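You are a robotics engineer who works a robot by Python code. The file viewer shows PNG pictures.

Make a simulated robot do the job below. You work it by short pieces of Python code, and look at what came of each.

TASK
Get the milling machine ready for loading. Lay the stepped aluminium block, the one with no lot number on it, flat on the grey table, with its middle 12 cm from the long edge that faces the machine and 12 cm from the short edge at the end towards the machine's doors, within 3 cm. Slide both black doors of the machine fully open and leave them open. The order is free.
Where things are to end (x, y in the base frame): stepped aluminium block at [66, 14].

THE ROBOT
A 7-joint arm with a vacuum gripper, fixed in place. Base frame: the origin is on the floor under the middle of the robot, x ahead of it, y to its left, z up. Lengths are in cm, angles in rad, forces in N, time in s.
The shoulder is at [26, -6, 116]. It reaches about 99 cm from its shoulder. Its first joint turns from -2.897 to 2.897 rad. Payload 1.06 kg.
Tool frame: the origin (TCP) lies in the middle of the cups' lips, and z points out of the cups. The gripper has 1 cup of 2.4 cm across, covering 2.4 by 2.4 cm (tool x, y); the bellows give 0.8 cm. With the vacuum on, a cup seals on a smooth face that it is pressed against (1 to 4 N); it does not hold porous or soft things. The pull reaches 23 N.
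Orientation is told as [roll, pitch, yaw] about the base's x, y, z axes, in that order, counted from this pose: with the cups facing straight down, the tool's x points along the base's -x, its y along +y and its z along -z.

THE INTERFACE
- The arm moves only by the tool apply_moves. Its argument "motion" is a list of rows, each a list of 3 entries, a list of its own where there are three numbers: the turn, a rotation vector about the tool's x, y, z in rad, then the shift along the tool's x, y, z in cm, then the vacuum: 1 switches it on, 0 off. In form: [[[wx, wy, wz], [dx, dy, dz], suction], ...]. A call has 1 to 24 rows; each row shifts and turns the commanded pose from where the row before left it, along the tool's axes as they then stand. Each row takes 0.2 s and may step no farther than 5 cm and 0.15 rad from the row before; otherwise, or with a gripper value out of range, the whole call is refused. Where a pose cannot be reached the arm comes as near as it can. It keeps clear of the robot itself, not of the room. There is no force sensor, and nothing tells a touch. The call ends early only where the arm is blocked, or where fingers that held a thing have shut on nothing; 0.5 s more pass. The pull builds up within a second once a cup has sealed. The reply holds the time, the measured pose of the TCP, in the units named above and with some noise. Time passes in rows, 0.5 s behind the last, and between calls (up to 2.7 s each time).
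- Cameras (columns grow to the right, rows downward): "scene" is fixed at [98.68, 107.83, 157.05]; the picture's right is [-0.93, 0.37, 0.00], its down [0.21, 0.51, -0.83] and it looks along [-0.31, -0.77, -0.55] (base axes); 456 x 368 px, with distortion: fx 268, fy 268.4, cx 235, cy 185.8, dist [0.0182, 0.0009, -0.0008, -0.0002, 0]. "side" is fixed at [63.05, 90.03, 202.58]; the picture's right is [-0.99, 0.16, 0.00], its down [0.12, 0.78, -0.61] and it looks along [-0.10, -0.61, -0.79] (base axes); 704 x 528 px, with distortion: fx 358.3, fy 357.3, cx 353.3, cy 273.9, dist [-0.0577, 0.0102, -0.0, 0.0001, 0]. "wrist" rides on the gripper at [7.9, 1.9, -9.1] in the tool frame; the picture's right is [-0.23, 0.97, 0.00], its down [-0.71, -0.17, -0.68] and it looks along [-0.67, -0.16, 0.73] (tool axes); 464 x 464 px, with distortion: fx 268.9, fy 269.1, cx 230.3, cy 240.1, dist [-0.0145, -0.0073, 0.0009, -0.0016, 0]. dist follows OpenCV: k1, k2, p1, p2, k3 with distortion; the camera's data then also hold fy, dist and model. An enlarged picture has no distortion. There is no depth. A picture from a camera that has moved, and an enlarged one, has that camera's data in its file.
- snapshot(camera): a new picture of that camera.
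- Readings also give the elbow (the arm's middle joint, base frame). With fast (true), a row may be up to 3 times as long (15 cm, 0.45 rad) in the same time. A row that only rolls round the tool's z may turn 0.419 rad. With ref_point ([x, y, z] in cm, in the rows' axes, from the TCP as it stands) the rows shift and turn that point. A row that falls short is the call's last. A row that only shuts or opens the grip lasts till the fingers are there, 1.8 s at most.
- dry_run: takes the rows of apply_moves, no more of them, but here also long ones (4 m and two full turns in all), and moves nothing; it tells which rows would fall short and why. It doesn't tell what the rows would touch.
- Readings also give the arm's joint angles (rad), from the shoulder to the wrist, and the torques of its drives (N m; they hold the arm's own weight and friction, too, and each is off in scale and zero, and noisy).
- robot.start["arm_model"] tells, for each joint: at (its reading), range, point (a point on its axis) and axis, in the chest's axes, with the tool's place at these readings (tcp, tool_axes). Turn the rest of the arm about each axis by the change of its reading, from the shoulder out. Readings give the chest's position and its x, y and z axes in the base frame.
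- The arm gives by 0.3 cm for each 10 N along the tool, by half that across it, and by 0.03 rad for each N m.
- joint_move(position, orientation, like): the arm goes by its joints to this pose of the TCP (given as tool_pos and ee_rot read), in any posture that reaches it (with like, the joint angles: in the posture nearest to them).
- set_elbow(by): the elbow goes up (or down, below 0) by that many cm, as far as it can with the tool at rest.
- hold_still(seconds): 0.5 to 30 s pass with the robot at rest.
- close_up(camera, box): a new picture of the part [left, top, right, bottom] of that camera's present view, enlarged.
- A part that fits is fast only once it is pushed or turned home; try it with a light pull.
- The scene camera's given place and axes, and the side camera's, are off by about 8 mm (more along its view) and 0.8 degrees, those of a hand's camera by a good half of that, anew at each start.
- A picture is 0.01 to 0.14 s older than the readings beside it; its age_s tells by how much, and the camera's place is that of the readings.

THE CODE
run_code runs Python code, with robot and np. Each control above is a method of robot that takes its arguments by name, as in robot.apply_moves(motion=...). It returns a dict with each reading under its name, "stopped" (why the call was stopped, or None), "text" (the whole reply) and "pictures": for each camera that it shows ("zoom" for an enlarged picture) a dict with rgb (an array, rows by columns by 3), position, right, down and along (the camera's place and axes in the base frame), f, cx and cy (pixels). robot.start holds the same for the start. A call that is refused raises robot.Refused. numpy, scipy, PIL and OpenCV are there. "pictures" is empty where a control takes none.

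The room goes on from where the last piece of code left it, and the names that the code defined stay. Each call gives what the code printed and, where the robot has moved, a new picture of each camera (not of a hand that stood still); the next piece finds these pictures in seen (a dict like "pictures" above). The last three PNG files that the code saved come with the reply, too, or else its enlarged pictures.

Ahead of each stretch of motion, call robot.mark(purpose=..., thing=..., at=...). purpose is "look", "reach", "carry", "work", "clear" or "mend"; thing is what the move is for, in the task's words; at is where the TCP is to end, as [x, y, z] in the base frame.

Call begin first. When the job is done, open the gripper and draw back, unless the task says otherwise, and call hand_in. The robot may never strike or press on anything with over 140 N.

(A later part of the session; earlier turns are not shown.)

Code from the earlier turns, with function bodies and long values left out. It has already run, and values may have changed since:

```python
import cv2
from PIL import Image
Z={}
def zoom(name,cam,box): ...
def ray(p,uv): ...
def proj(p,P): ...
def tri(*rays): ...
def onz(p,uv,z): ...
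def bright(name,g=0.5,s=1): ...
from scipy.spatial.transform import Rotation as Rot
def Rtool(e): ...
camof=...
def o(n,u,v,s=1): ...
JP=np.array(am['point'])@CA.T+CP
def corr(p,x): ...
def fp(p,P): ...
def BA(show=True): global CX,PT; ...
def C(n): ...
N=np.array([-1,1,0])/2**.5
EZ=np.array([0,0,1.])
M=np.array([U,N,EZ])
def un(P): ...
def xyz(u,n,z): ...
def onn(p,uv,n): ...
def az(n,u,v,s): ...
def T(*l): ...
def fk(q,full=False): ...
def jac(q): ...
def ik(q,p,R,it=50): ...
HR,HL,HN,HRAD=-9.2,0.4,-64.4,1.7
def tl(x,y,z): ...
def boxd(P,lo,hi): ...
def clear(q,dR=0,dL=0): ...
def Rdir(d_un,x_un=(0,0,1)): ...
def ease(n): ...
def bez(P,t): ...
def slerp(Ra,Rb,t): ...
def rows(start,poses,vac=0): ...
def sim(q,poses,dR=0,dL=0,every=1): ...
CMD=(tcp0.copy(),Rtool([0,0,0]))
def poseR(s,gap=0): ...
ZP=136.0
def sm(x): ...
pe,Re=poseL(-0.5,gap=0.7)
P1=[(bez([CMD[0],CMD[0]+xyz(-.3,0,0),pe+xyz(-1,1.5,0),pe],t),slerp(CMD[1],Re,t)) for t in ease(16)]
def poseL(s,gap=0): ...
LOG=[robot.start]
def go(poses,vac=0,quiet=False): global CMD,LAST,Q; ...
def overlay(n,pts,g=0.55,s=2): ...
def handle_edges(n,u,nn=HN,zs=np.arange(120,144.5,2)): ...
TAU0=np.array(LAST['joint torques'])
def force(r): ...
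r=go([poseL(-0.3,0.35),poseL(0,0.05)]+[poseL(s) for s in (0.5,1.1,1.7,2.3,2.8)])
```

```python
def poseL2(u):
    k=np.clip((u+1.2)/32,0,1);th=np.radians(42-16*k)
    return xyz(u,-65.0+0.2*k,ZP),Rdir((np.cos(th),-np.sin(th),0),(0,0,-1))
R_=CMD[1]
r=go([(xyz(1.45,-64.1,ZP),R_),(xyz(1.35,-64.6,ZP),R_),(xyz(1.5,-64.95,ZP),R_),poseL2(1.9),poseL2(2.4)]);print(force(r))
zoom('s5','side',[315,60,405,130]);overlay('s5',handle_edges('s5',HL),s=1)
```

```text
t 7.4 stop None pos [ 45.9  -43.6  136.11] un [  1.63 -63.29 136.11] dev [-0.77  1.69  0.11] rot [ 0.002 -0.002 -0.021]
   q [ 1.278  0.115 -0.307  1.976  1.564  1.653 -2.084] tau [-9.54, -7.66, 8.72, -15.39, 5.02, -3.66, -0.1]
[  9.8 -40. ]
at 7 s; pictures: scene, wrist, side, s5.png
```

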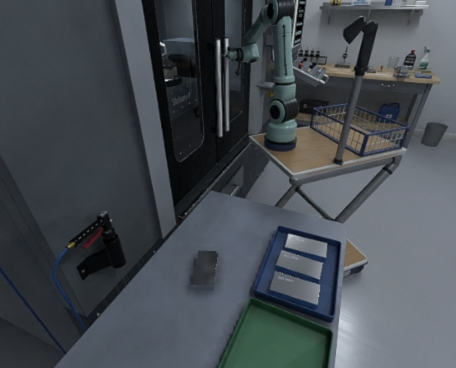

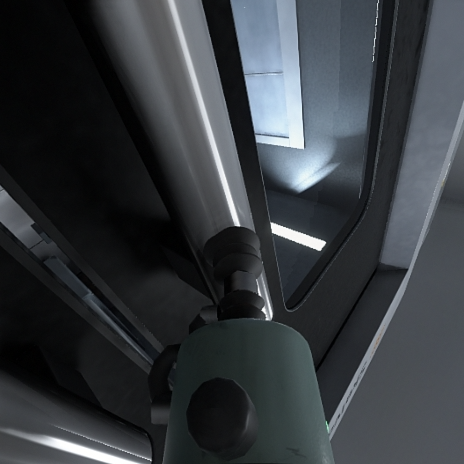

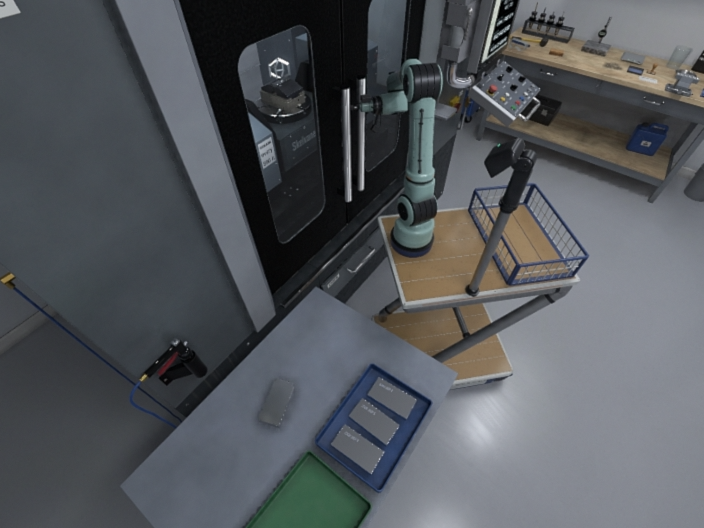

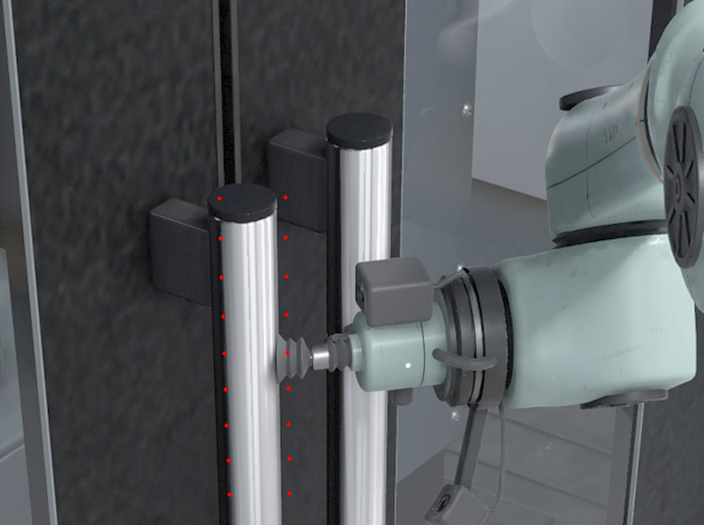

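```python
RL=CMD[1];NL=-64.05
us=2.4+np.cumsum([0.4,0.8,1.2,1.6]+[2.0]*9+[1.6,1.2,0.8])
PP=[(xyz(u,NL+(-0.6,-0.25,0)[min(i,2)],ZP),RL) for i,u in enumerate(us)]
_=sim(Q,[(xyz(u,-63.3,ZP),RL) for u in np.arange(4,54,4.)],dL=np.arange(4,54,4.)+1,every=2)
print(robot.dry_run(motion=rows(CMD,PP+[(xyz(52,NL,ZP),RL)]))['text'])
r=go(PP);print(force(r),clear(Q,dL=30))
zoom('s5','side',[230,60,410,200]);overlay('s5',handle_edges('s5',un(np.array(r['tool_pos']))[0]-0.45),s=1)
```

```text
0 [  4.  -63.3 136. ] [ 1.25  0.09 -0.28  2.02  1.57  1.62 -2.1 ] 0.0 [(0.1, 'cup', 'hL'), (3.8, 'flange', 'hR'), (4.3, 'body', 'hL'), (4.5, 'fit', 'hR'), (20.0, 'elbow', 'mast')]
2 [ 12.  -63.3 136. ] [ 1.15 -0.02 -0.2   2.14  1.64  1.45 -2.12] 0.0 [(0.1, 'cup', 'hL'), (4.3, 'body', 'hL'), (4.9, 'box', 'hL'), (5.4, 'fore', 'hR'), (15.6, 'elbow', 'mast')]
4 [ 20.  -63.3 136. ] [ 1.05 -0.1  -0.09  2.23  1.75  1.27 -2.15] 0.0 [(0.1, 'cup', 'hL'), (4.3, 'body', 'hL'), (4.9, 'box', 'hL'), (5.7, 'cup', 'door'), (12.3, 'elbow', 'mast')]
6 [ 28.  -63.3 136. ] [ 0.95 -0.14  0.04  2.27  1.91  1.09 -2.21] 0.0 [(0.1, 'cup', 'hL'), (4.3, 'body', 'hL'), (4.9, 'box', 'hL'), (5.7, 'cup', 'door'), (10.8, 'elbow', 'mast')]
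8 [ 36.  -63.3 136. ] [ 0.85 -0.13  0.17  2.27  2.1   0.93 -2.31] 0.0 [(0.1, 'cup', 'hL'), (4.3, 'body', 'hL'), (4.9, 'box', 'hL'), (5.7, 'cup', 'door'), (11.0, 'elbow', 'mast')]
10 [ 44.  -63.3 136. ] [ 0.77 -0.06  0.31  2.23  2.33  0.79 -2.48] 0.0 [(0.1, 'cup', 'hL'), (4.3, 'body', 'hL'), (4.9, 'box', 'hL'), (5.7, 'cup', 'door'), (13.0, 'elbow', 'mast')]
12 [ 52.  -63.3 136. ] [ 0.67  0.05  0.42  2.16  2.6   0.7  -2.74] 0.0 [(0.1, 'cup', 'hL'), (4.2, 'cup', 'pilL'), (4.3, 'body', 'hL'), (4.9, 'box', 'hL'), (16.5, 'elbow', 'mast')]
every row is in reach
t 12.0 stop None pos [ 64.64 -25.48 136.22] un [ 27.69 -63.72 136.22] dev [-0.31  0.33  0.22] rot [ 0.002 -0.002 -0.006]
   q [ 0.929 -0.141  0.012  2.262  1.899  1.089 -2.199] tau [-3.12, -5.02, 3.32, -13.03, 1.54, 0.67, 0.01]
[ 9.8 -9.4] [(1.1, 'cup', 'hL'), (5.2, 'body', 'hL'), (5.4, 'cup', 'door'), (5.7, 'box', 'hL'), (10.9, 'elbow', 'mast')]
at 12 s; pictures: scene, wrist, side, s5.png
```

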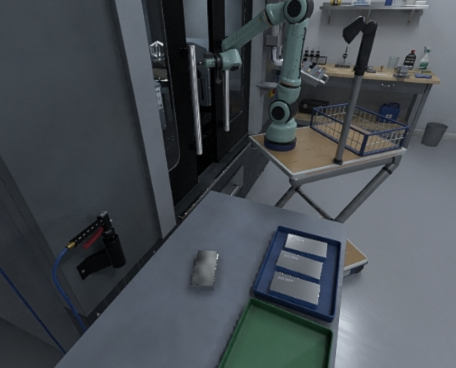

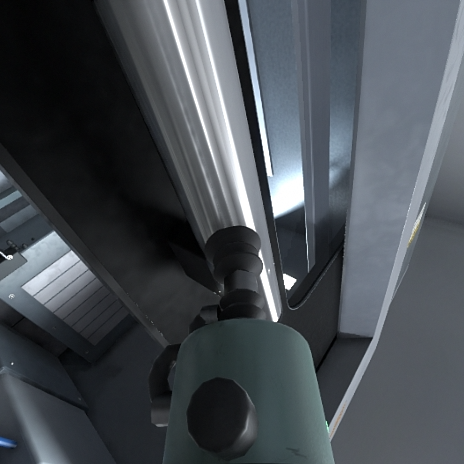

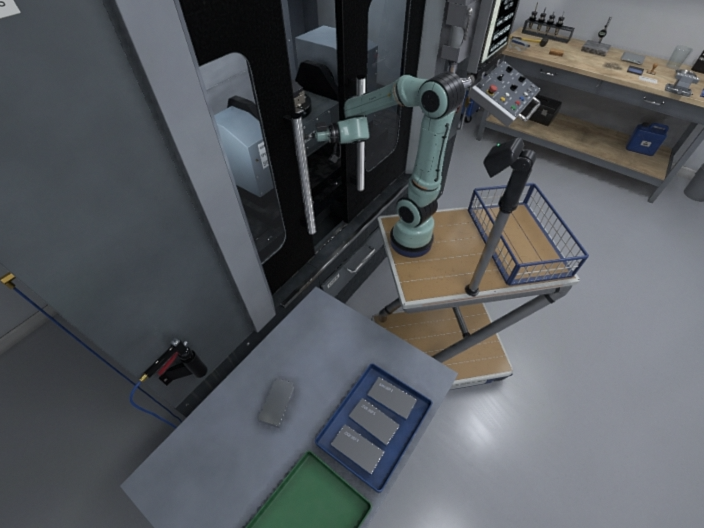

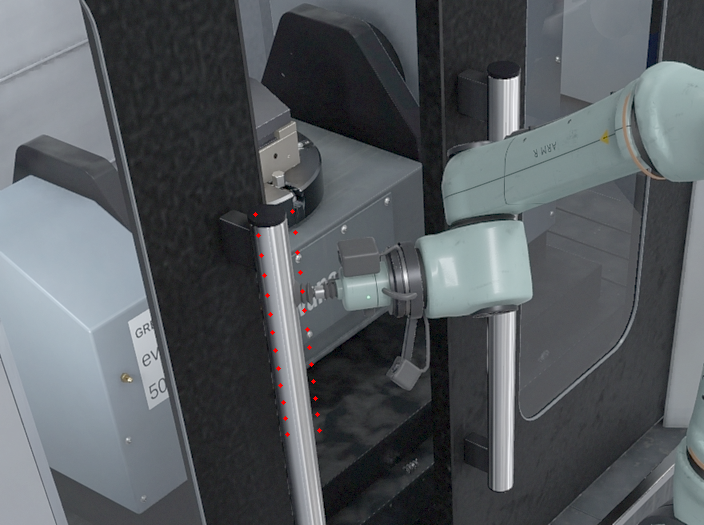

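```python
print(onn(C('s5'),(269,211),HN))
zoom('w3','wrist',[0,0,464,464]);overlay('w3',handle_edges('w3',27.9)+[xyz(u,-69.5,z) for u in (45,50,55) for z in range(140,200,6)])
zoom('s6','side',[265,65,345,145]);bright('s6',0.6,1);camof['s6']='side'
zoom('s7','side',[240,190,390,330]);bright('s7',0.45,1.5);camof['s7']='side'
```

```text
[ 27.777 -64.4   144.331]
at 12 s; pictures: w3.png, s6.png, s7.png
```

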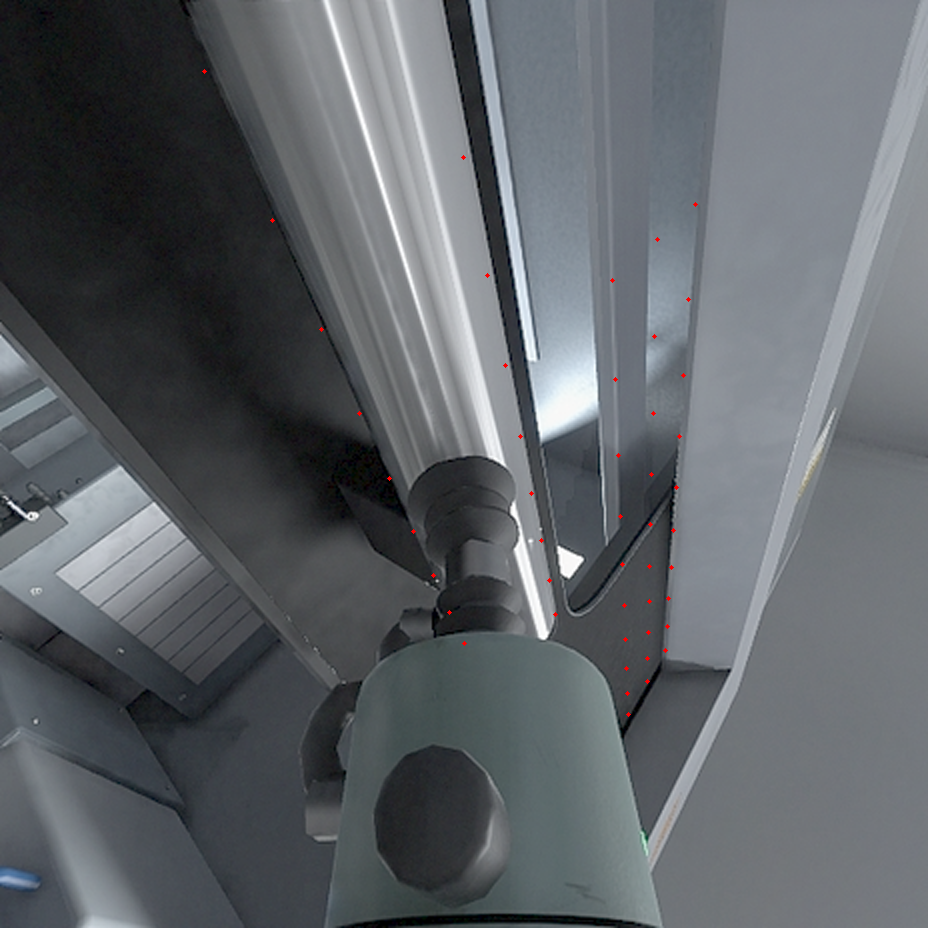

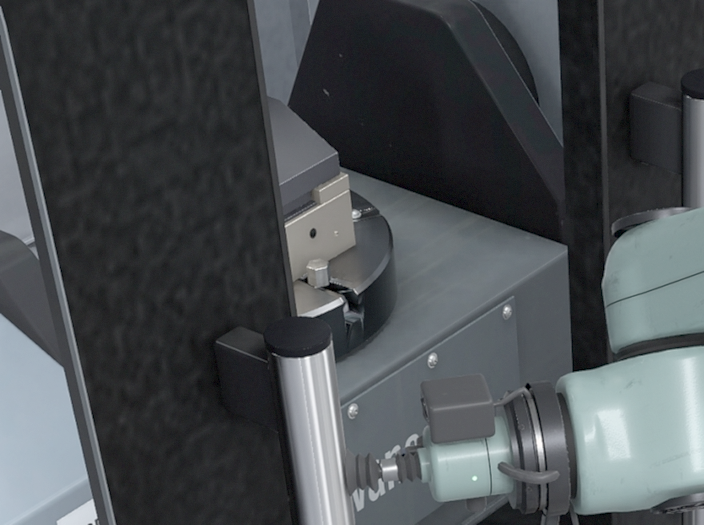

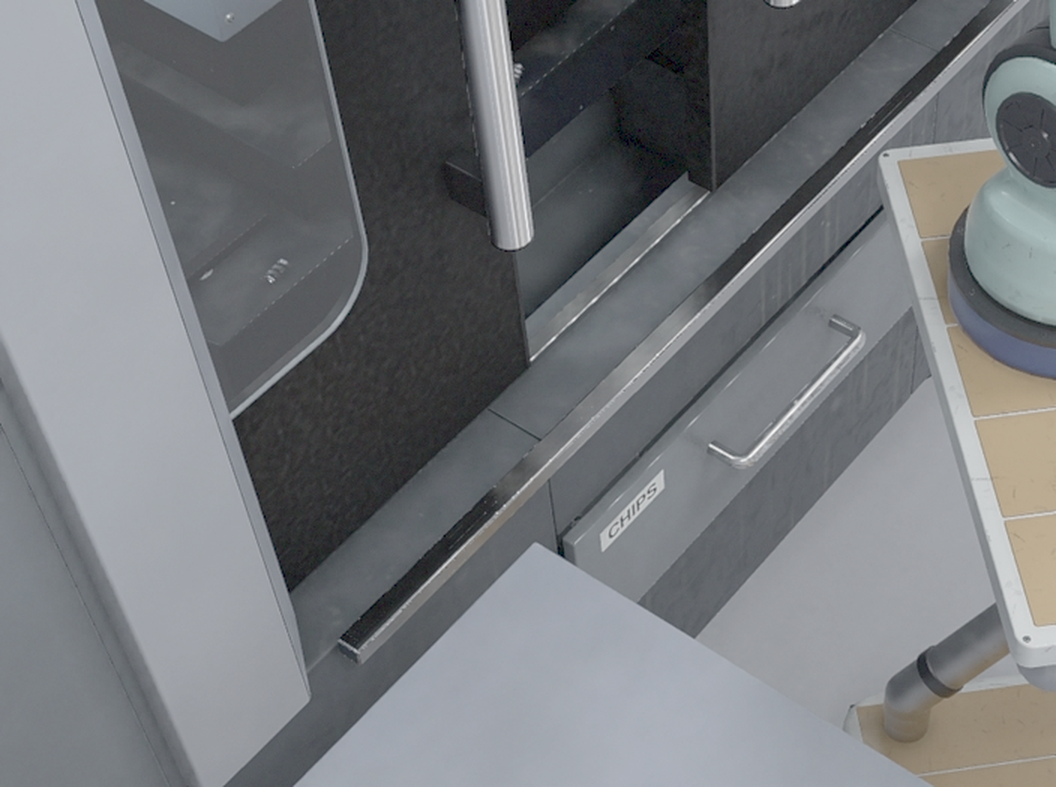

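```python
def poseL3(u):
    k=np.clip((u-28)/15,0,1);th=np.radians(40.2-7*k)
    return xyz(u,NL-0.03*k,ZP),Rdir((np.cos(th),-np.sin(th),0),(0,0,-1))
us=28+np.cumsum([0.6,1.2,1.8,2,2,2,2,1.7,1.3,0.9])
PP=[poseL3(u) for u in us]
print(robot.dry_run(motion=rows(CMD,PP+[poseL3(56)]))['text'])
r=go(PP);print(force(r));uc=us[-1]
while r['stopped'] is None and r['dev'][0]>-0.75 and uc<54:
    r=go([poseL3(uc+d) for d in (0.7,1.4,2.0)]);uc+=2;print(force(r))
zoom('s5','side',[190,70,370,210]);overlay('s5',handle_edges('s5',un(np.array(r['tool_pos']))[0]+0.1),s=1)
```

```text
every row is in reach
t 14.3 stop None pos [ 75.57 -14.49 136.07] un [ 43.19 -63.68 136.07] dev [-0.31  0.4   0.07] rot [ 0.002  0.002 -0.009]
   q [ 0.73  -0.04   0.223  2.176  2.135  0.874 -2.342] tau [-2.27, -5.45, 2.4, -11.44, 0.82, -0.01, -0.05]
[ 9.5 -7.5]
t 15.3 stop None pos [ 76.95 -13.05 136.18] un [ 45.18 -63.64 136.18] dev [-0.32  0.44  0.18] rot [ 0.002  0.003 -0.008]
   q [ 0.702 -0.021  0.248  2.161  2.183  0.84  -2.379] tau [-1.96, -6.34, 2.17, -13.07, 1.29, 0.51, 0.02]
[10.4 -8.7]
t 16.3 stop None pos [ 78.37 -11.8  136.26] un [ 47.07 -63.76 136.26] dev [-0.43  0.32  0.26] rot [ 0.003  0.004 -0.008]
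   q [ 0.675  0.     0.271  2.143  2.234  0.805 -2.419] tau [-2.1, -6.74, 2.25, -12.98, 1.07, 0.65, 0.01]
[ 9.6 -6.9]
t 17.4 stop None pos [ 79.86 -10.2  136.08] un [ 49.26 -63.68 136.08] dev [-0.24  0.4   0.08] rot [ 0.002  0.003 -0.003]
   q [ 0.646  0.024  0.291  2.124  2.286  0.775 -2.464] tau [-2.5, -7.49, 2.26, -13.27, 1.18, 0.35, -0.11]
[ 13.5 -10. ]
t 18.4 stop None pos [ 81.21  -8.82 136.16] un [ 51.19 -63.66 136.16] dev [-0.31  0.42  0.16] rot [ 0.001  0.003 -0.006]
   q [ 0.616  0.052  0.311  2.103  2.342  0.744 -2.515] tau [-1.8, -6.92, 1.45, -11.68, 0.83, 0.05, 0.04]
[10.2 -7.8]
t 19.3 stop None pos [ 81.92  -7.91 136.18] un [ 52.33 -63.52 136.18] dev [-1.17  0.56  0.18] rot [ 0.003  0.005 -0.011]
   q [ 0.593  0.066  0.321  2.094  2.389  0.721 -2.555] tau [-5.63, -4.16, 5.34, -15.25, 1.42, 0.32, -0.18]
[ 27.4 -15.9]
at 19 s; pictures: scene, wrist, side, s5.png
```

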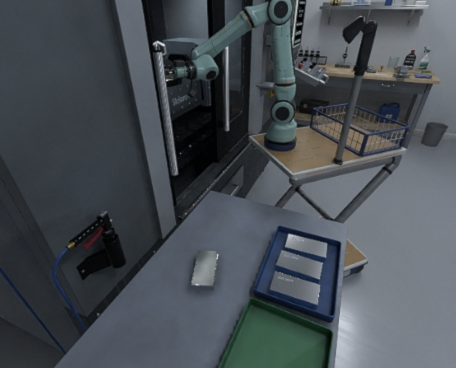

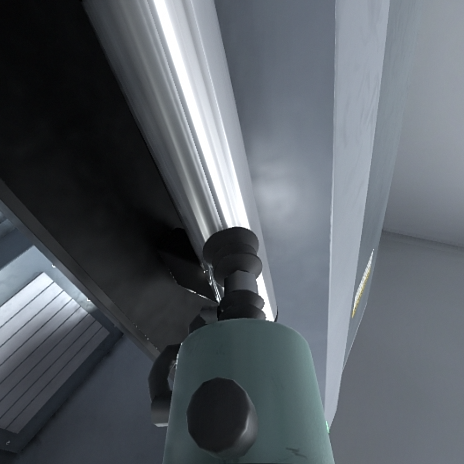

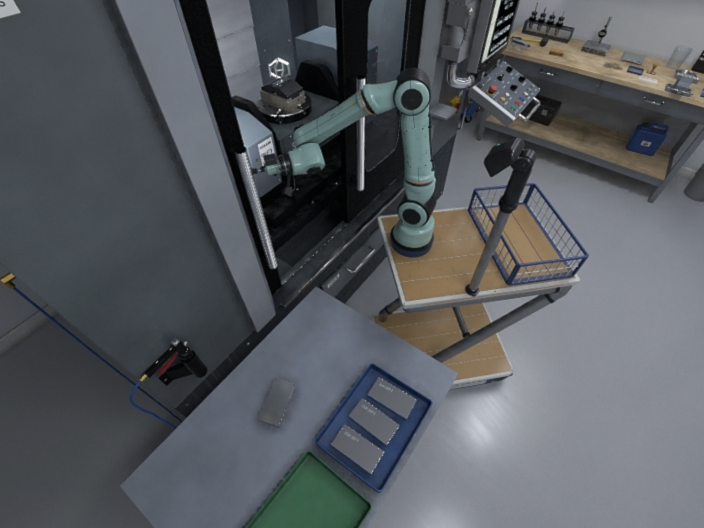

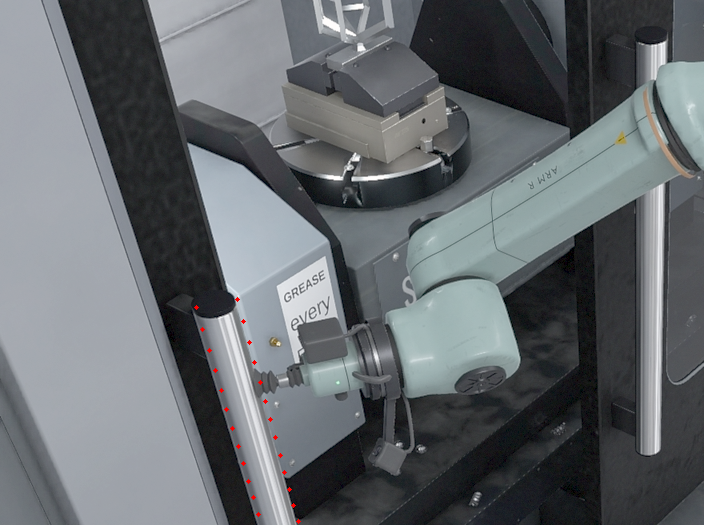

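```python
print('handle',onn(C('s5'),(214,301),HN))
print('gun',T(o('s4',281,503,1.5),o('all_scene',120,662,2)))
BC=(PT['b0']+PT['b3'])/2+np.array([0.05,0.04,0]);print(BC,un(BC))
rad=BC-JP[1];rad[2]=0;rad/=np.linalg.norm(rad)
def minrot(R,z):
    a=np.cross(R[:,2],z);ang=np.arctan2(np.linalg.norm(a),R[:,2]@z);return Rot.from_rotvec(a/np.linalg.norm(a)*ang).as_matrix()@R
for lean in (0,3,4,5,6,8):
    l=np.radians(lean);zt=rad*np.sin(l)-EZ*np.cos(l);RB=minrot(CMD[1],zt)
    pg=BC-0.2*rad;pp=pg+EZ*5
    ts=ease(22)
    P2=[(bez([CMD[0],CMD[0]-CMD[1][:,2]*14,xyz(62,-36,128),pp+EZ*18-rad*3,pp],t),slerp(CMD[1],RB,sm((t-0.03)/0.92)*0.5+0.5*np.clip((t-0.03)/0.92,0,1))) for t in ts]
    print(lean,robot.dry_run(motion=rows(CMD,P2+[(pg,RB),(pg-EZ*1.0,RB)]))['text'])
    if lean==5: _=sim(Q,P2+[(pg,RB),(pg-EZ*1.0,RB)],dL=52,every=2);print([ (round(np.linalg.norm(a),2),round(np.linalg.norm(b),1)) for a,b,c in rows(CMD,P2)])
```

```text
handle [ 52.611 -64.4   144.282]
gun (array([112.5,  28.7, 101.8]), array([ 99.8, -59.3, 101.8]), [0.07, 0.07])
[83.937 45.729 81.882] [ 91.688 -27.017  81.882]
0 would fall short: row 24 (row 24: joint 5 at its end (1 is at the shoulder); short by 1.1 cm and 0.0 rad; another posture of the arm reaches the last pose)
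3 every row is in reach
4 every row is in reach
5 every row is in reach
0 [ 52.6 -63.4 136. ] [ 0.59  0.08  0.32  2.09  2.39  0.74 -2.56] 0.0 [(-1.1, 'cup', 'hL'), (2.9, 'body', 'hL'), (3.4, 'box', 'hL'), (3.7, 'cup', 'pilL'), (17.5, 'elbow', 'mast')]
2 [ 50.9 -61.2 135.7] [ 0.61 -0.    0.32  2.15  2.31  0.7  -2.47] 0.0 [(1.7, 'cup', 'hL'), (5.6, 'cup', 'pilL'), (5.7, 'body', 'hL'), (6.0, 'box', 'hL'), (14.7, 'elbow', 'mast')]
4 [ 50.5 -57.3 134.6] [ 0.58 -0.1   0.34  2.19  2.21  0.58 -2.34] 0.0 [(5.3, 'cup', 'hL'), (7.6, 'cup', 'pilL'), (8.7, 'box', 'hL'), (8.8, 'body', 'hL'), (11.5, 'elbow', 'mast')]
6 [ 52.7 -52.1 132.2] [ 0.48 -0.15  0.41  2.2   2.08  0.35 -2.15] 0.0 [(9.7, 'elbow', 'mast'), (10.0, 'cup', 'hL'), (10.3, 'cup', 'pilL'), (11.7, 'box', 'hL'), (9.7, 'elbow', 'mast')]
8 [ 57.7 -46.1 128.1] [-0.66 -0.07 -0.44  2.16  2.19 -0.01 -2.21] 0.0 [(13.9, 'elbow', 'mast'), (15.3, 'cup', 'pilL'), (15.9, 'box', 'pilL'), (16.4, 'box', 'hL'), (13.9, 'elbow', 'mast')]
10 [ 64.9 -40.  122.2] [-0.72  0.12 -0.38  2.1   2.86 -0.13 -2.75] 0.0 [(11.6, 'elbow', 'mast'), (16.6, 'fore', 'mast'), (19.1, 'fore', 'pilL'), (19.2, 'fore', 'hL'), (11.6, 'elbow', 'mast')]
12 [ 73.  -34.7 114.8] [-0.58  0.4  -0.07  1.84  2.86 -0.37 -2.63] 0.0 [(15.0, 'elbow', 'mast'), (21.4, 'fore', 'pilL'), (22.7, 'fore', 'mast'), (24.0, 'fore', 'hL'), (15.0, 'elbow', 'mast')]
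14 [ 80.5 -30.8 106.9] [-0.53  0.7   0.1   1.52  2.86 -0.6  -2.59] 0.0 [(21.8, 'elbow', 'mast'), (23.1, 'fore', 'pilL'), (25.3, 'elbow', 'hL'), (25.6, 'fore', 'hL'), (21.8, 'elbow', 'mast')]
16 [ 86.2 -28.4  99.3] [-0.52  0.98  0.19  1.18  2.86 -0.8  -2.6 ] 0.0 [(22.4, 'elbow', 'pilL'), (22.5, 'elbow', 'hL'), (23.7, 'fore', 'pilL'), (23.9, 'body', 'table'), (27.3, 'elbow', 'mast')]
18 [ 89.7 -27.3  92.9] [-0.54  1.22  0.24  0.86  2.86 -0.97 -2.63] 0.0 [(17.6, 'body', 'table'), (18.5, 'box', 'table'), (20.4, 'fit', 'table'), (20.5, 'cam', 'table'), (29.9, 'elbow', 'mast')]
20 [ 91.2 -27.   88.3] [-0.56  1.37  0.26  0.67  2.86 -1.04 -2.66] 0.0 [(13.1, 'body', 'table'), (13.9, 'box', 'table'), (15.9, 'fit', 'table'), (16.3, 'cam', 'table'), (30.4, 'elbow', 'mast')]
22 [ 91.5 -27.   81.9] [-0.58  1.52  0.25  0.52  2.86 -1.03 -2.67] 0.0 [(6.7, 'body', 'table'), (7.5, 'box', 'table'), (9.5, 'fit', 'table'), (9.8, 'cam', 'table'), (30.1, 'elbow', 'mast')]
23 [ 91.5 -27.   80.9] [-0.58  1.55  0.25  0.49  2.86 -1.03 -2.68] 0.0 [(5.7, 'body', 'table'), (6.5, 'box', 'table'), (8.5, 'fit', 'table'), (8.8, 'cam', 'table'), (30.0, 'elbow', 'mast')]
[(np.float64(0.0), np.float64(1.1)), (np.float64(0.01), np.float64(1.3)), (np.float64(0.03), np.float64(1.6)), (np.float64(0.05), np.float64(1.8)), (np.float64(0.06), np.float64(2.2)), (np.float64(0.07), np.float64(2.7)), (np.float64(0.09), np.float64(3.4)), (np.float64(0.1), np.float64(4.1)), (np.float64(0.11), np.float64(4.8)), (np.float64(0.12), np.float64(5.4)), (np.float64(0.12), np.float64(5.8)), (np.float64(0.12), np.float64(6.0)), (np.float64(0.12), np.float64(6.1)), (np.float64(0.11), np.float64(6.0)), (np.float64(0.1), np.float64(5.7)), (np.float64(0.09), np.float64(5.2)), (np.float64(0.07), np.float64(4.6)), (np.float64(0.06), np.float64(4.0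)), (np.float64(0.04), np.float64(3.4)), (np.float64(0.03), np.float64(2.7)), (np.float64(0.0), np.float64(2.1)), (np.float64(0.0), np.float64(1.5))]
6 every row is in reach
8 every row is in reach
at 19 s; pictures: scene, wrist, side
```

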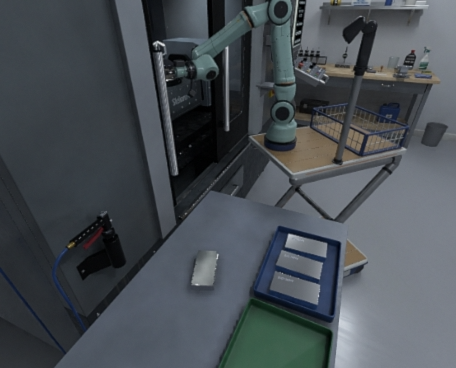

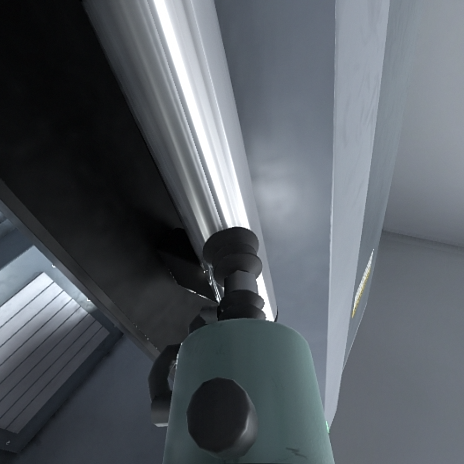

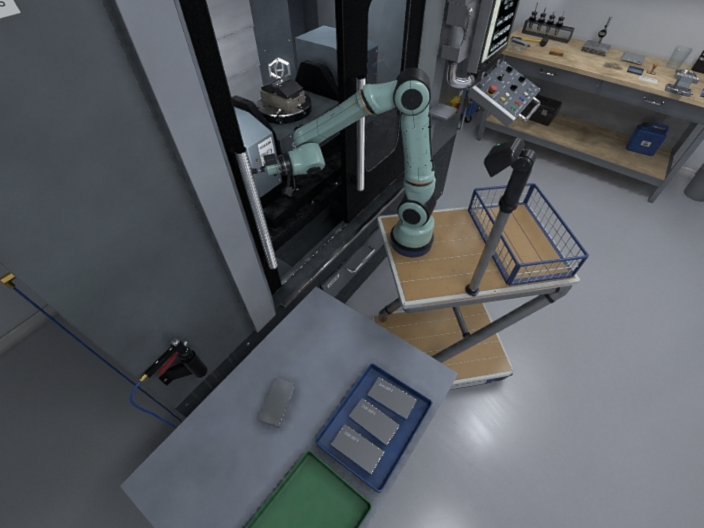

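```python
def resample(f,n,ramp_in=3,ramp_out=4):
    ts=np.linspace(0,1,300);ps=[f(t) for t in ts]
    d=[max(np.linalg.norm(b[0]-a[0])/5,np.linalg.norm(Rot.from_matrix(a[1].T@b[1]).as_rotvec())/0.15) for a,b in zip(ps,ps[1:])]
    L=np.r_[0,np.cumsum(d)]
    w=np.array([min(1,(i+1)/(ramp_in+1),(n-i)/(ramp_out+1)) for i in range(n)]);s=np.cumsum(w)/w.sum()*L[-1]
    print('length',round(L[-1],1),'peak',round(L[-1]/w.sum(),2))
    return [f(t) for t in np.interp(s,L,ts)]
l=np.radians(4);zt=rad*np.sin(l)-EZ*np.cos(l);RB=minrot(CMD[1],zt)
pg=BC-0.15*rad;pp=pg+EZ*5
qb,e=ik([-0.73,1.3,0,0.6,0,1.1,-1.0],pp,RB);print(qb,e)
qb[6]=-0.6;RB=fk(qb)[1]
qr,e=ik(Q,CMD[0]-CMD[1][:,2]*7+N*1.5,slerp(CMD[1],minrot(CMD[1],-EZ),0.12));print(qr,e)
qm=np.array([0.1,0.15,0.15,1.8,0.6,1.0,-1.2]);qm2,e=ik(qb,pp+EZ*14-rad*4,RB)
qs,e=ik(Q,*CMD)
P2=resample(lambda t:fk(bez([qs,qr,qm,qm2,qb],t)),24,2,3)
_=sim(Q,P2+[(pg,RB),(pg-EZ*1.0,RB)],dL=52,every=1)
print(robot.dry_run(motion=rows(CMD,P2))['text']);print(robot.dry_run(motion=rows(CMD,P2[:-2]+[(pg,RB),(pg-EZ*1.0,RB)]))['text'])
print(RB)
```

```text
[-0.875  1.424 -0.208  0.587  0.225  1.074  0.509] 5.206216970109694e-07
[ 0.607 -0.139  0.3    2.145  1.981  0.565 -2.106] 1.333008066790522e-06
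length 18.3 peak 0.85
0 [ 53.  -62.9 136. ] [ 0.59  0.07  0.33  2.07  2.32  0.7  -2.49] 0.0 [(-0.7, 'cup', 'hL'), (3.0, 'body', 'hL'), (3.3, 'cup', 'pilL'), (3.4, 'box', 'hL'), (17.1, 'elbow', 'mast')]
1 [ 53.  -61.  135.6] [ 0.59  0.04  0.34  2.07  2.17  0.69 -2.36] 0.0 [(1.1, 'cup', 'hL'), (3.6, 'cup', 'pilL'), (4.2, 'body', 'hL'), (4.3, 'box', 'hL'), (16.0, 'elbow', 'mast')]
2 [ 53.8 -58.9 134.9] [ 0.58  0.03  0.36  2.05  1.98  0.7  -2.2 ] 0.0 [(3.0, 'cup', 'hL'), (4.0, 'cup', 'pilL'), (4.8, 'box', 'hL'), (5.1, 'body', 'hL'), (15.7, 'elbow', 'mast')]
3 [ 54.9 -57.4 133.9] [ 0.57  0.05  0.38  2.01  1.81  0.71 -2.06] 0.0 [(4.4, 'cup', 'pilL'), (4.5, 'cup', 'hL'), (4.9, 'box', 'hL'), (5.4, 'body', 'hL'), (16.2, 'elbow', 'mast')]
4 [ 56.1 -56.2 132.7] [ 0.54  0.08  0.41  1.96  1.65  0.73 -1.93] 0.0 [(4.9, 'box', 'hL'), (5.0, 'cup', 'pilL'), (5.5, 'body', 'hL'), (5.6, 'fit', 'hL'), (17.1, 'elbow', 'mast')]
5 [ 57.6 -55.2 131.4] [ 0.51  0.13  0.43  1.91  1.49  0.74 -1.8 ] 0.0 [(4.9, 'fit', 'hL'), (5.0, 'box', 'hL'), (5.5, 'body', 'hL'), (5.5, 'box', 'pilL'), (18.4, 'elbow', 'mast')]
6 [ 59.2 -54.4 129.8] [ 0.46  0.18  0.45  1.85  1.32  0.75 -1.67] 0.0 [(4.2, 'flange', 'hL'), (4.5, 'fit', 'hL'), (4.7, 'box', 'pilL'), (4.9, 'fore', 'hL'), (19.9, 'elbow', 'mast')]
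7 [ 61.1 -53.7 127.9] [ 0.4   0.24  0.47  1.79  1.15  0.76 -1.53] 0.0 [(2.6, 'fore', 'hL'), (3.1, 'flange', 'hL'), (3.7, 'wrist', 'hL'), (4.2, 'fit', 'pilL'), (21.5, 'elbow', 'mast')]
8 [ 63.4 -53.  125.8] [ 0.32  0.31  0.46  1.72  0.98  0.77 -1.4 ] 0.0 [(1.3, 'wrist', 'hL'), (1.4, 'fore', 'hL'), (2.6, 'flange', 'pilL'), (2.8, 'fore', 'pilL'), (23.1, 'elbow', 'mast')]
9 [ 65.9 -52.2 123.4] [ 0.23  0.39  0.45  1.65  0.81  0.79 -1.26] 0.0 [(-0.6, 'wrist', 'hL'), (0.9, 'wrist', 'pilL'), (1.5, 'fore', 'pilL'), (2.2, 'flange', 'pilL'), (24.5, 'elbow', 'mast')]
10 [ 68.7 -51.2 120.7] [ 0.11  0.47  0.42  1.57  0.65  0.82 -1.12] 0.0 [(-1.0, 'wrist', 'pilL'), (0.7, 'wrist', 'hL'), (2.8, 'flange', 'pilL'), (2.8, 'fore', 'pilL'), (25.7, 'elbow', 'mast')]
11 [ 71.7 -49.9 117.9] [-0.    0.55  0.38  1.49  0.51  0.84 -1.01] 0.0 [(-0.0, 'wrist', 'pilL'), (3.9, 'flange', 'pilL'), (4.6, 'wrist', 'hL'), (4.7, 'fore', 'pilL'), (26.5, 'elbow', 'mast')]
12 [ 74.5 -48.4 115.2] [-0.11  0.63  0.34  1.42  0.39  0.87 -0.91] 0.0 [(1.6, 'wrist', 'pilL'), (5.5, 'flange', 'pilL'), (7.0, 'fore', 'pilL'), (7.8, 'cam', 'pilL'), (27.1, 'elbow', 'mast')]
13 [ 77.2 -46.6 112.5] [-0.21  0.7   0.3   1.34  0.29  0.9  -0.83] 0.0 [(3.9, 'wrist', 'pilL'), (7.6, 'flange', 'pilL'), (9.3, 'cam', 'pilL'), (9.8, 'fore', 'pilL'), (27.4, 'elbow', 'mast')]
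14 [ 79.8 -44.6 109.8] [-0.3   0.78  0.27  1.27  0.21  0.92 -0.76] 0.0 [(6.5, 'wrist', 'pilL'), (10.0, 'flange', 'pilL'), (11.2, 'cam', 'pilL'), (11.2, 'fore', 'pilL'), (27.5, 'elbow', 'mast')]
15 [ 82.2 -42.3 107.1] [-0.39  0.85  0.24  1.2   0.13  0.94 -0.7 ] 0.0 [(9.6, 'wrist', 'pilL'), (12.7, 'flange', 'pilL'), (12.9, 'fore', 'pilL'), (13.5, 'cam', 'pilL'), (27.4, 'elbow', 'mast')]
16 [ 84.3 -39.8 104.4] [-0.47  0.93  0.21  1.12  0.07  0.96 -0.64] 0.0 [(12.9, 'wrist', 'pilL'), (15.2, 'fore', 'pilL'), (15.7, 'flange', 'pilL'), (16.0, 'cam', 'pilL'), (27.3, 'elbow', 'mast')]
17 [ 86.3 -37.2 101.6] [-0.55  1.    0.18  1.05  0.01  0.98 -0.59] 0.0 [(16.4, 'wrist', 'pilL'), (17.7, 'fore', 'pilL'), (18.7, 'cam', 'pilL'), (18.9, 'flange', 'pilL'), (27.1, 'elbow', 'mast')]
18 [ 87.9 -34.5  98.8] [-0.61  1.08  0.16  0.98 -0.04  0.99 -0.55] 0.0 [(20.0, 'wrist', 'pilL'), (20.4, 'fore', 'pilL'), (21.5, 'cam', 'pilL'), (22.1, 'flange', 'pilL'), (26.8, 'elbow', 'mast')]
19 [ 89.4 -31.8  95.8] [-0.68  1.15  0.15  0.9  -0.09  1.   -0.52] 0.0 [(20.6, 'body', 'table'), (21.5, 'box', 'table'), (23.1, 'fore', 'pilL'), (23.4, 'cam', 'table'), (26.3, 'elbow', 'mast')]
20 [ 90.5 -29.3  92.6] [-0.73  1.23  0.14  0.83 -0.13  1.01 -0.49] 0.0 [(17.4, 'body', 'table'), (18.2, 'box', 'table'), (20.3, 'fit', 'table'), (20.4, 'cam', 'table'), (25.6, 'elbow', 'mast')]
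21 [ 91.1 -27.7  89.9] [-0.76  1.3   0.14  0.76 -0.15  1.01 -0.47] 0.0 [(14.7, 'body', 'table'), (15.5, 'box', 'table'), (17.7, 'fit', 'table'), (17.9, 'cam', 'table'), (25.2, 'elbow', 'mast')]
22 [ 91.4 -27.1  87.9] [-0.77  1.35  0.14  0.72 -0.17  1.01 -0.47] 0.0 [(12.7, 'body', 'table'), (13.5, 'box', 'table'), (15.7, 'fit', 'table'), (15.9, 'cam', 'table'), (25.1, 'elbow', 'mast')]
23 [ 91.5 -27.   86.9] [-0.77  1.37  0.14  0.69 -0.17  1.01 -0.47] 0.0 [(11.7, 'body', 'table'), (12.4, 'box', 'table'), (14.7, 'fit', 'table'), (14.9, 'cam', 'table'), (25.1, 'elbow', 'mast')]
24 [ 91.5 -27.   81.9] [-0.77  1.48  0.16  0.6  -0.19  1.   -0.47] 0.0 [(6.7, 'body', 'table'), (7.4, 'box', 'table'), (9.7, 'fit', 'table'), (9.9, 'cam', 'table'), (25.2, 'elbow', 'mast')]
25 [ 91.5 -27.   80.9] [-0.77  1.51  0.16  0.57 -0.2   1.   -0.47] 0.0 [(5.7, 'body', 'table'), (6.4, 'box', 'table'), (8.7, 'fit', 'table'), (8.9, 'cam', 'table'), (25.2, 'elbow', 'mast')]
every row is in reach
every row is in reach
[[-0.218 -0.974  0.052]
 [-0.974  0.221  0.046]
 [-0.057 -0.041 -0.998]]
at 19 s; pictures: scene, wrist, side
```

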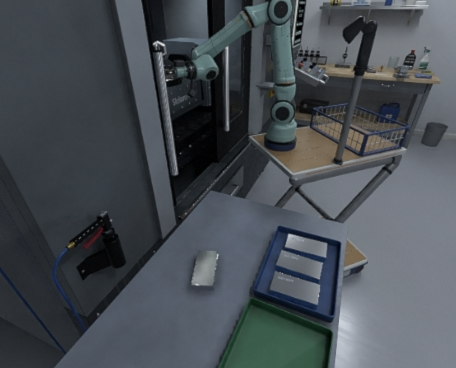

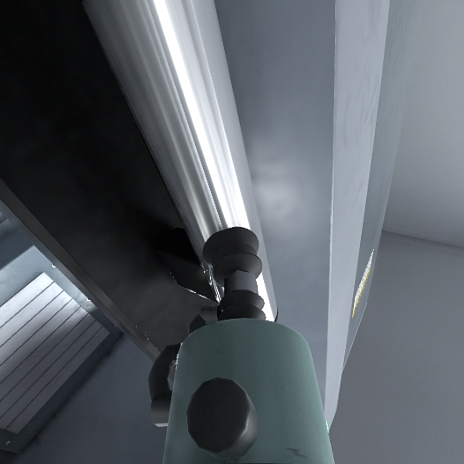

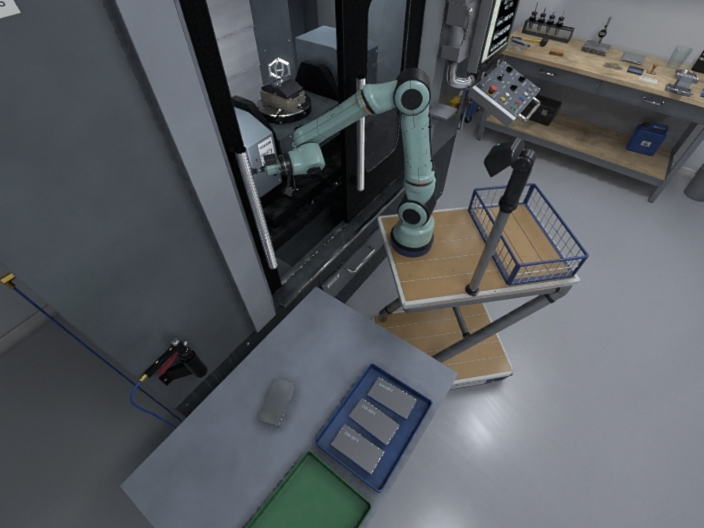

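```python
qr,e=ik(Q,CMD[0]-CMD[1][:,2]*8,slerp(CMD[1],minrot(CMD[1],-EZ),0.08))
qb,e=ik([-0.77,1.37,0.14,0.69,-0.17,1.01,-0.47],pp,RB)
qm2,e=ik(qb,pp+EZ*11-rad*3,RB)
qm=np.array([0.15,-0.1,0.25,2.2,0.8,0.85,-1.3]);qm1=np.array([-0.75,0.35,0.15,1.7,0.1,1.0,-0.8])
P2=resample(lambda t:fk(bez([qs,qr,qm,qm1,qm2,qb],t)),24,2,3)
_=sim(Q,P2+[(pg,RB),(pg-EZ*1.0,RB)],dL=52,every=1)
print(robot.dry_run(motion=rows(CMD,P2))['text']);print(robot.dry_run(motion=rows(CMD,P2[:-2]+[(pg,RB),(pg-EZ*1.0,RB)]))['text'])
```

```text
length 19.8 peak 0.92
0 [ 52.7 -62.8 135.9] [ 0.59  0.06  0.33  2.08  2.32  0.71 -2.5 ] 0.0 [(-0.6, 'cup', 'hL'), (3.2, 'body', 'hL'), (3.6, 'cup', 'pilL'), (3.7, 'box', 'hL'), (17.0, 'elbow', 'mast')]
1 [ 52.5 -60.2 135.1] [ 0.6   0.02  0.34  2.1   2.18  0.71 -2.38] 0.0 [(2.0, 'cup', 'hL'), (4.4, 'cup', 'pilL'), (5.1, 'body', 'hL'), (5.2, 'box', 'hL'), (15.5, 'elbow', 'mast')]
2 [ 53.1 -56.8 133.7] [ 0.58 -0.    0.36  2.11  2.01  0.72 -2.23] 0.0 [(5.1, 'cup', 'hL'), (6.0, 'cup', 'pilL'), (6.9, 'box', 'hL'), (7.2, 'body', 'hL'), (14.5, 'elbow', 'mast')]
3 [ 53.8 -53.8 132.3] [ 0.56 -0.01  0.38  2.11  1.85  0.74 -2.1 ] 0.0 [(8.0, 'cup', 'hL'), (8.1, 'cup', 'pilL'), (8.5, 'box', 'hL'), (9.0, 'body', 'hL'), (14.1, 'elbow', 'mast')]
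4 [ 54.5 -51.1 130.8] [ 0.53 -0.01  0.41  2.1   1.7   0.75 -1.98] 0.0 [(10.0, 'box', 'hL'), (10.3, 'cup', 'pilL'), (10.6, 'body', 'hL'), (10.6, 'cup', 'hL'), (14.0, 'elbow', 'mast')]
5 [ 55.2 -48.6 129.4] [ 0.5   0.01  0.44  2.09  1.55  0.77 -1.87] 0.0 [(11.5, 'box', 'hL'), (11.6, 'fit', 'hL'), (12.0, 'flange', 'hL'), (12.1, 'body', 'hL'), (14.2, 'elbow', 'mast')]
6 [ 56.  -46.4 128. ] [ 0.47  0.03  0.47  2.06  1.4   0.78 -1.75] 0.0 [(11.7, 'fore', 'hL'), (12.3, 'flange', 'hL'), (12.6, 'fit', 'hL'), (13.0, 'box', 'hL'), (14.7, 'elbow', 'mast')]
7 [ 56.8 -44.4 126.6] [ 0.43  0.06  0.51  2.03  1.25  0.79 -1.64] 0.0 [(11.2, 'fore', 'hL'), (12.5, 'flange', 'hL'), (12.9, 'wrist', 'hL'), (13.4, 'fore', 'pilL'), (15.3, 'elbow', 'mast')]
8 [ 57.8 -42.7 125.3] [ 0.38  0.1   0.55  2.    1.09  0.79 -1.51] 0.0 [(11.2, 'fore', 'hL'), (11.5, 'wrist', 'hL'), (12.5, 'fore', 'pilL'), (12.8, 'flange', 'hL'), (16.2, 'elbow', 'mast')]
9 [ 59.2 -41.2 123.9] [ 0.31  0.15  0.58  1.95  0.92  0.8  -1.38] 0.0 [(10.4, 'wrist', 'hL'), (11.9, 'fore', 'hL'), (12.0, 'wrist', 'pilL'), (12.3, 'fore', 'pilL'), (17.2, 'elbow', 'mast')]
10 [ 61.  -39.8 122.5] [ 0.23  0.21  0.59  1.9   0.73  0.81 -1.23] 0.0 [(10.0, 'wrist', 'hL'), (10.5, 'wrist', 'pilL'), (13.2, 'fore', 'pilL'), (13.5, 'flange', 'pilL'), (18.5, 'elbow', 'mast')]
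11 [ 63.6 -38.5 120.9] [ 0.12  0.29  0.59  1.83  0.54  0.82 -1.08] 0.0 [(10.3, 'wrist', 'pilL'), (11.1, 'wrist', 'hL'), (14.6, 'flange', 'pilL'), (15.3, 'fore', 'pilL'), (19.7, 'elbow', 'mast')]
12 [ 67.  -37.  118.9] [-0.02  0.38  0.57  1.74  0.34  0.85 -0.92] 0.0 [(12.1, 'wrist', 'pilL'), (14.4, 'wrist', 'hL'), (16.4, 'flange', 'pilL'), (17.0, 'cam', 'pilL'), (20.9, 'elbow', 'mast')]
13 [ 70.7 -35.4 116.7] [-0.15  0.48  0.54  1.65  0.17  0.88 -0.79] 0.0 [(14.6, 'wrist', 'pilL'), (17.1, 'fore', 'hL'), (18.2, 'fore', 'pilL'), (18.3, 'cam', 'pilL'), (21.8, 'elbow', 'mast')]
14 [ 74.3 -33.8 114.3] [-0.27  0.58  0.5   1.55  0.04  0.91 -0.69] 0.0 [(16.9, 'fore', 'hL'), (17.2, 'fore', 'pilL'), (17.2, 'wrist', 'pilL'), (19.9, 'cam', 'pilL'), (22.6, 'elbow', 'mast')]
15 [ 77.7 -32.2 111.7] [-0.37  0.67  0.46  1.46 -0.06  0.93 -0.61] 0.0 [(17.7, 'fore', 'pilL'), (18.3, 'fore', 'hL'), (19.8, 'wrist', 'pilL'), (21.8, 'cam', 'pilL'), (23.2, 'elbow', 'mast')]
16 [ 81.  -30.6 108.8] [-0.46  0.77  0.42  1.35 -0.14  0.96 -0.55] 0.0 [(19.4, 'fore', 'pilL'), (20.6, 'fore', 'hL'), (22.4, 'wrist', 'pilL'), (23.6, 'cam', 'pilL'), (23.8, 'elbow', 'mast')]
17 [ 83.9 -29.2 105.5] [-0.54  0.87  0.39  1.25 -0.21  0.97 -0.5 ] 0.0 [(21.2, 'fore', 'pilL'), (23.2, 'fore', 'hL'), (24.5, 'elbow', 'hL'), (24.5, 'elbow', 'mast'), (24.5, 'elbow', 'mast')]
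18 [ 86.4 -28.  101.9] [-0.6   0.98  0.36  1.14 -0.26  0.99 -0.46] 0.0 [(22.9, 'fore', 'pilL'), (25.2, 'elbow', 'mast'), (25.6, 'elbow', 'pilL'), (25.8, 'elbow', 'hL'), (25.2, 'elbow', 'mast')]
19 [ 88.5 -27.1  97.9] [-0.65  1.09  0.34  1.03 -0.31  0.99 -0.42] 0.0 [(22.7, 'body', 'table'), (23.6, 'box', 'table'), (24.4, 'fore', 'pilL'), (25.6, 'fit', 'table'), (25.7, 'elbow', 'mast')]
20 [ 90.2 -26.8  93.6] [-0.68  1.2   0.33  0.92 -0.35  1.   -0.39] 0.0 [(18.4, 'body', 'table'), (19.2, 'box', 'table'), (21.4, 'fit', 'table'), (21.5, 'cam', 'table'), (26.1, 'elbow', 'mast')]
21 [ 91.  -26.8  90.3] [-0.7   1.28  0.33  0.83 -0.37  1.   -0.38] 0.0 [(15.1, 'body', 'table'), (15.8, 'box', 'table'), (18.1, 'fit', 'table'), (18.2, 'cam', 'table'), (26.3, 'elbow', 'mast')]
22 [ 91.4 -26.9  88. ] [-0.7   1.34  0.33  0.78 -0.38  1.   -0.38] 0.0 [(12.8, 'body', 'table'), (13.5, 'box', 'table'), (15.8, 'fit', 'table'), (16.0, 'cam', 'table'), (26.5, 'elbow', 'mast')]
23 [ 91.5 -27.   86.9] [-0.7   1.36  0.33  0.75 -0.39  1.   -0.38] 0.0 [(11.7, 'body', 'table'), (12.4, 'box', 'table'), (14.7, 'fit', 'table'), (14.9, 'cam', 'table'), (26.5, 'elbow', 'mast')]
24 [ 91.5 -27.   81.9] [-0.71  1.47  0.34  0.66 -0.41  0.98 -0.39] 0.0 [(6.7, 'body', 'table'), (7.4, 'box', 'table'), (9.7, 'fit', 'table'), (9.9, 'cam', 'table'), (26.5, 'elbow', 'mast')]
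25 [ 91.5 -27.   80.9] [-0.72  1.49  0.34  0.64 -0.42  0.98 -0.39] 0.0 [(5.7, 'body', 'table'), (6.4, 'box', 'table'), (8.7, 'fit', 'table'), (8.9, 'cam', 'table'), (26.4, 'elbow', 'mast')]
every row is in reach
every row is in reach
at 19 s; pictures: scene, wrist, side
```

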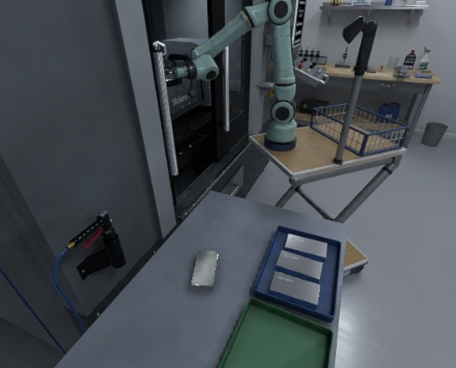

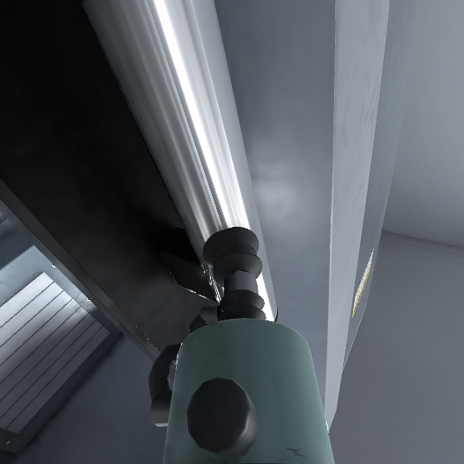

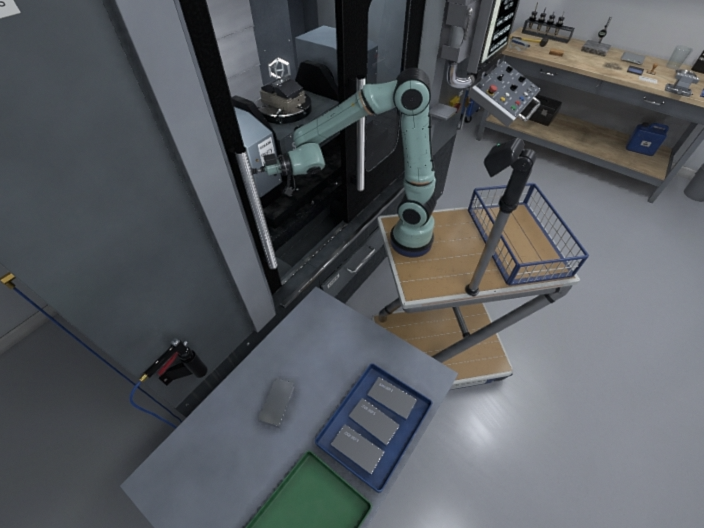

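```python
robot.mark(purpose='reach',thing='stepped aluminium block',at=pg.round(1).tolist())
r=go(P2)
zoom('w4','wrist',[0,0,464,464]);camof['w4']='wrist';overlay('w4',[PT['b%d'%i] for i in range(5)]+[BC],g=0.8)
zoom('s8','side',[220,335,340,435]);camof['s8']='side';overlay('s8',[np.array(r['tool_pos'])],g=0.7,s=1)
zoom('c8','scene',[165,225,245,295]);camof['c8']='scene';overlay('c8',[np.array(r['tool_pos'])],g=0.7,s=2)
```

```text
t 24.7 stop None pos [83.76 45.86 86.76] un [ 91.66 -26.8   86.76] dev [ 0.12  0.21 -0.12] rot [-0.002 -0.     0.001]
   q [-0.7    1.356  0.347  0.766 -0.412  0.998 -0.367] tau [-0.52, -35.1, 2.0, -9.1, -0.77, -0.1, -0.11]
at 25 s; pictures: scene, wrist, side, w4.png, s8.png, c8.png
```

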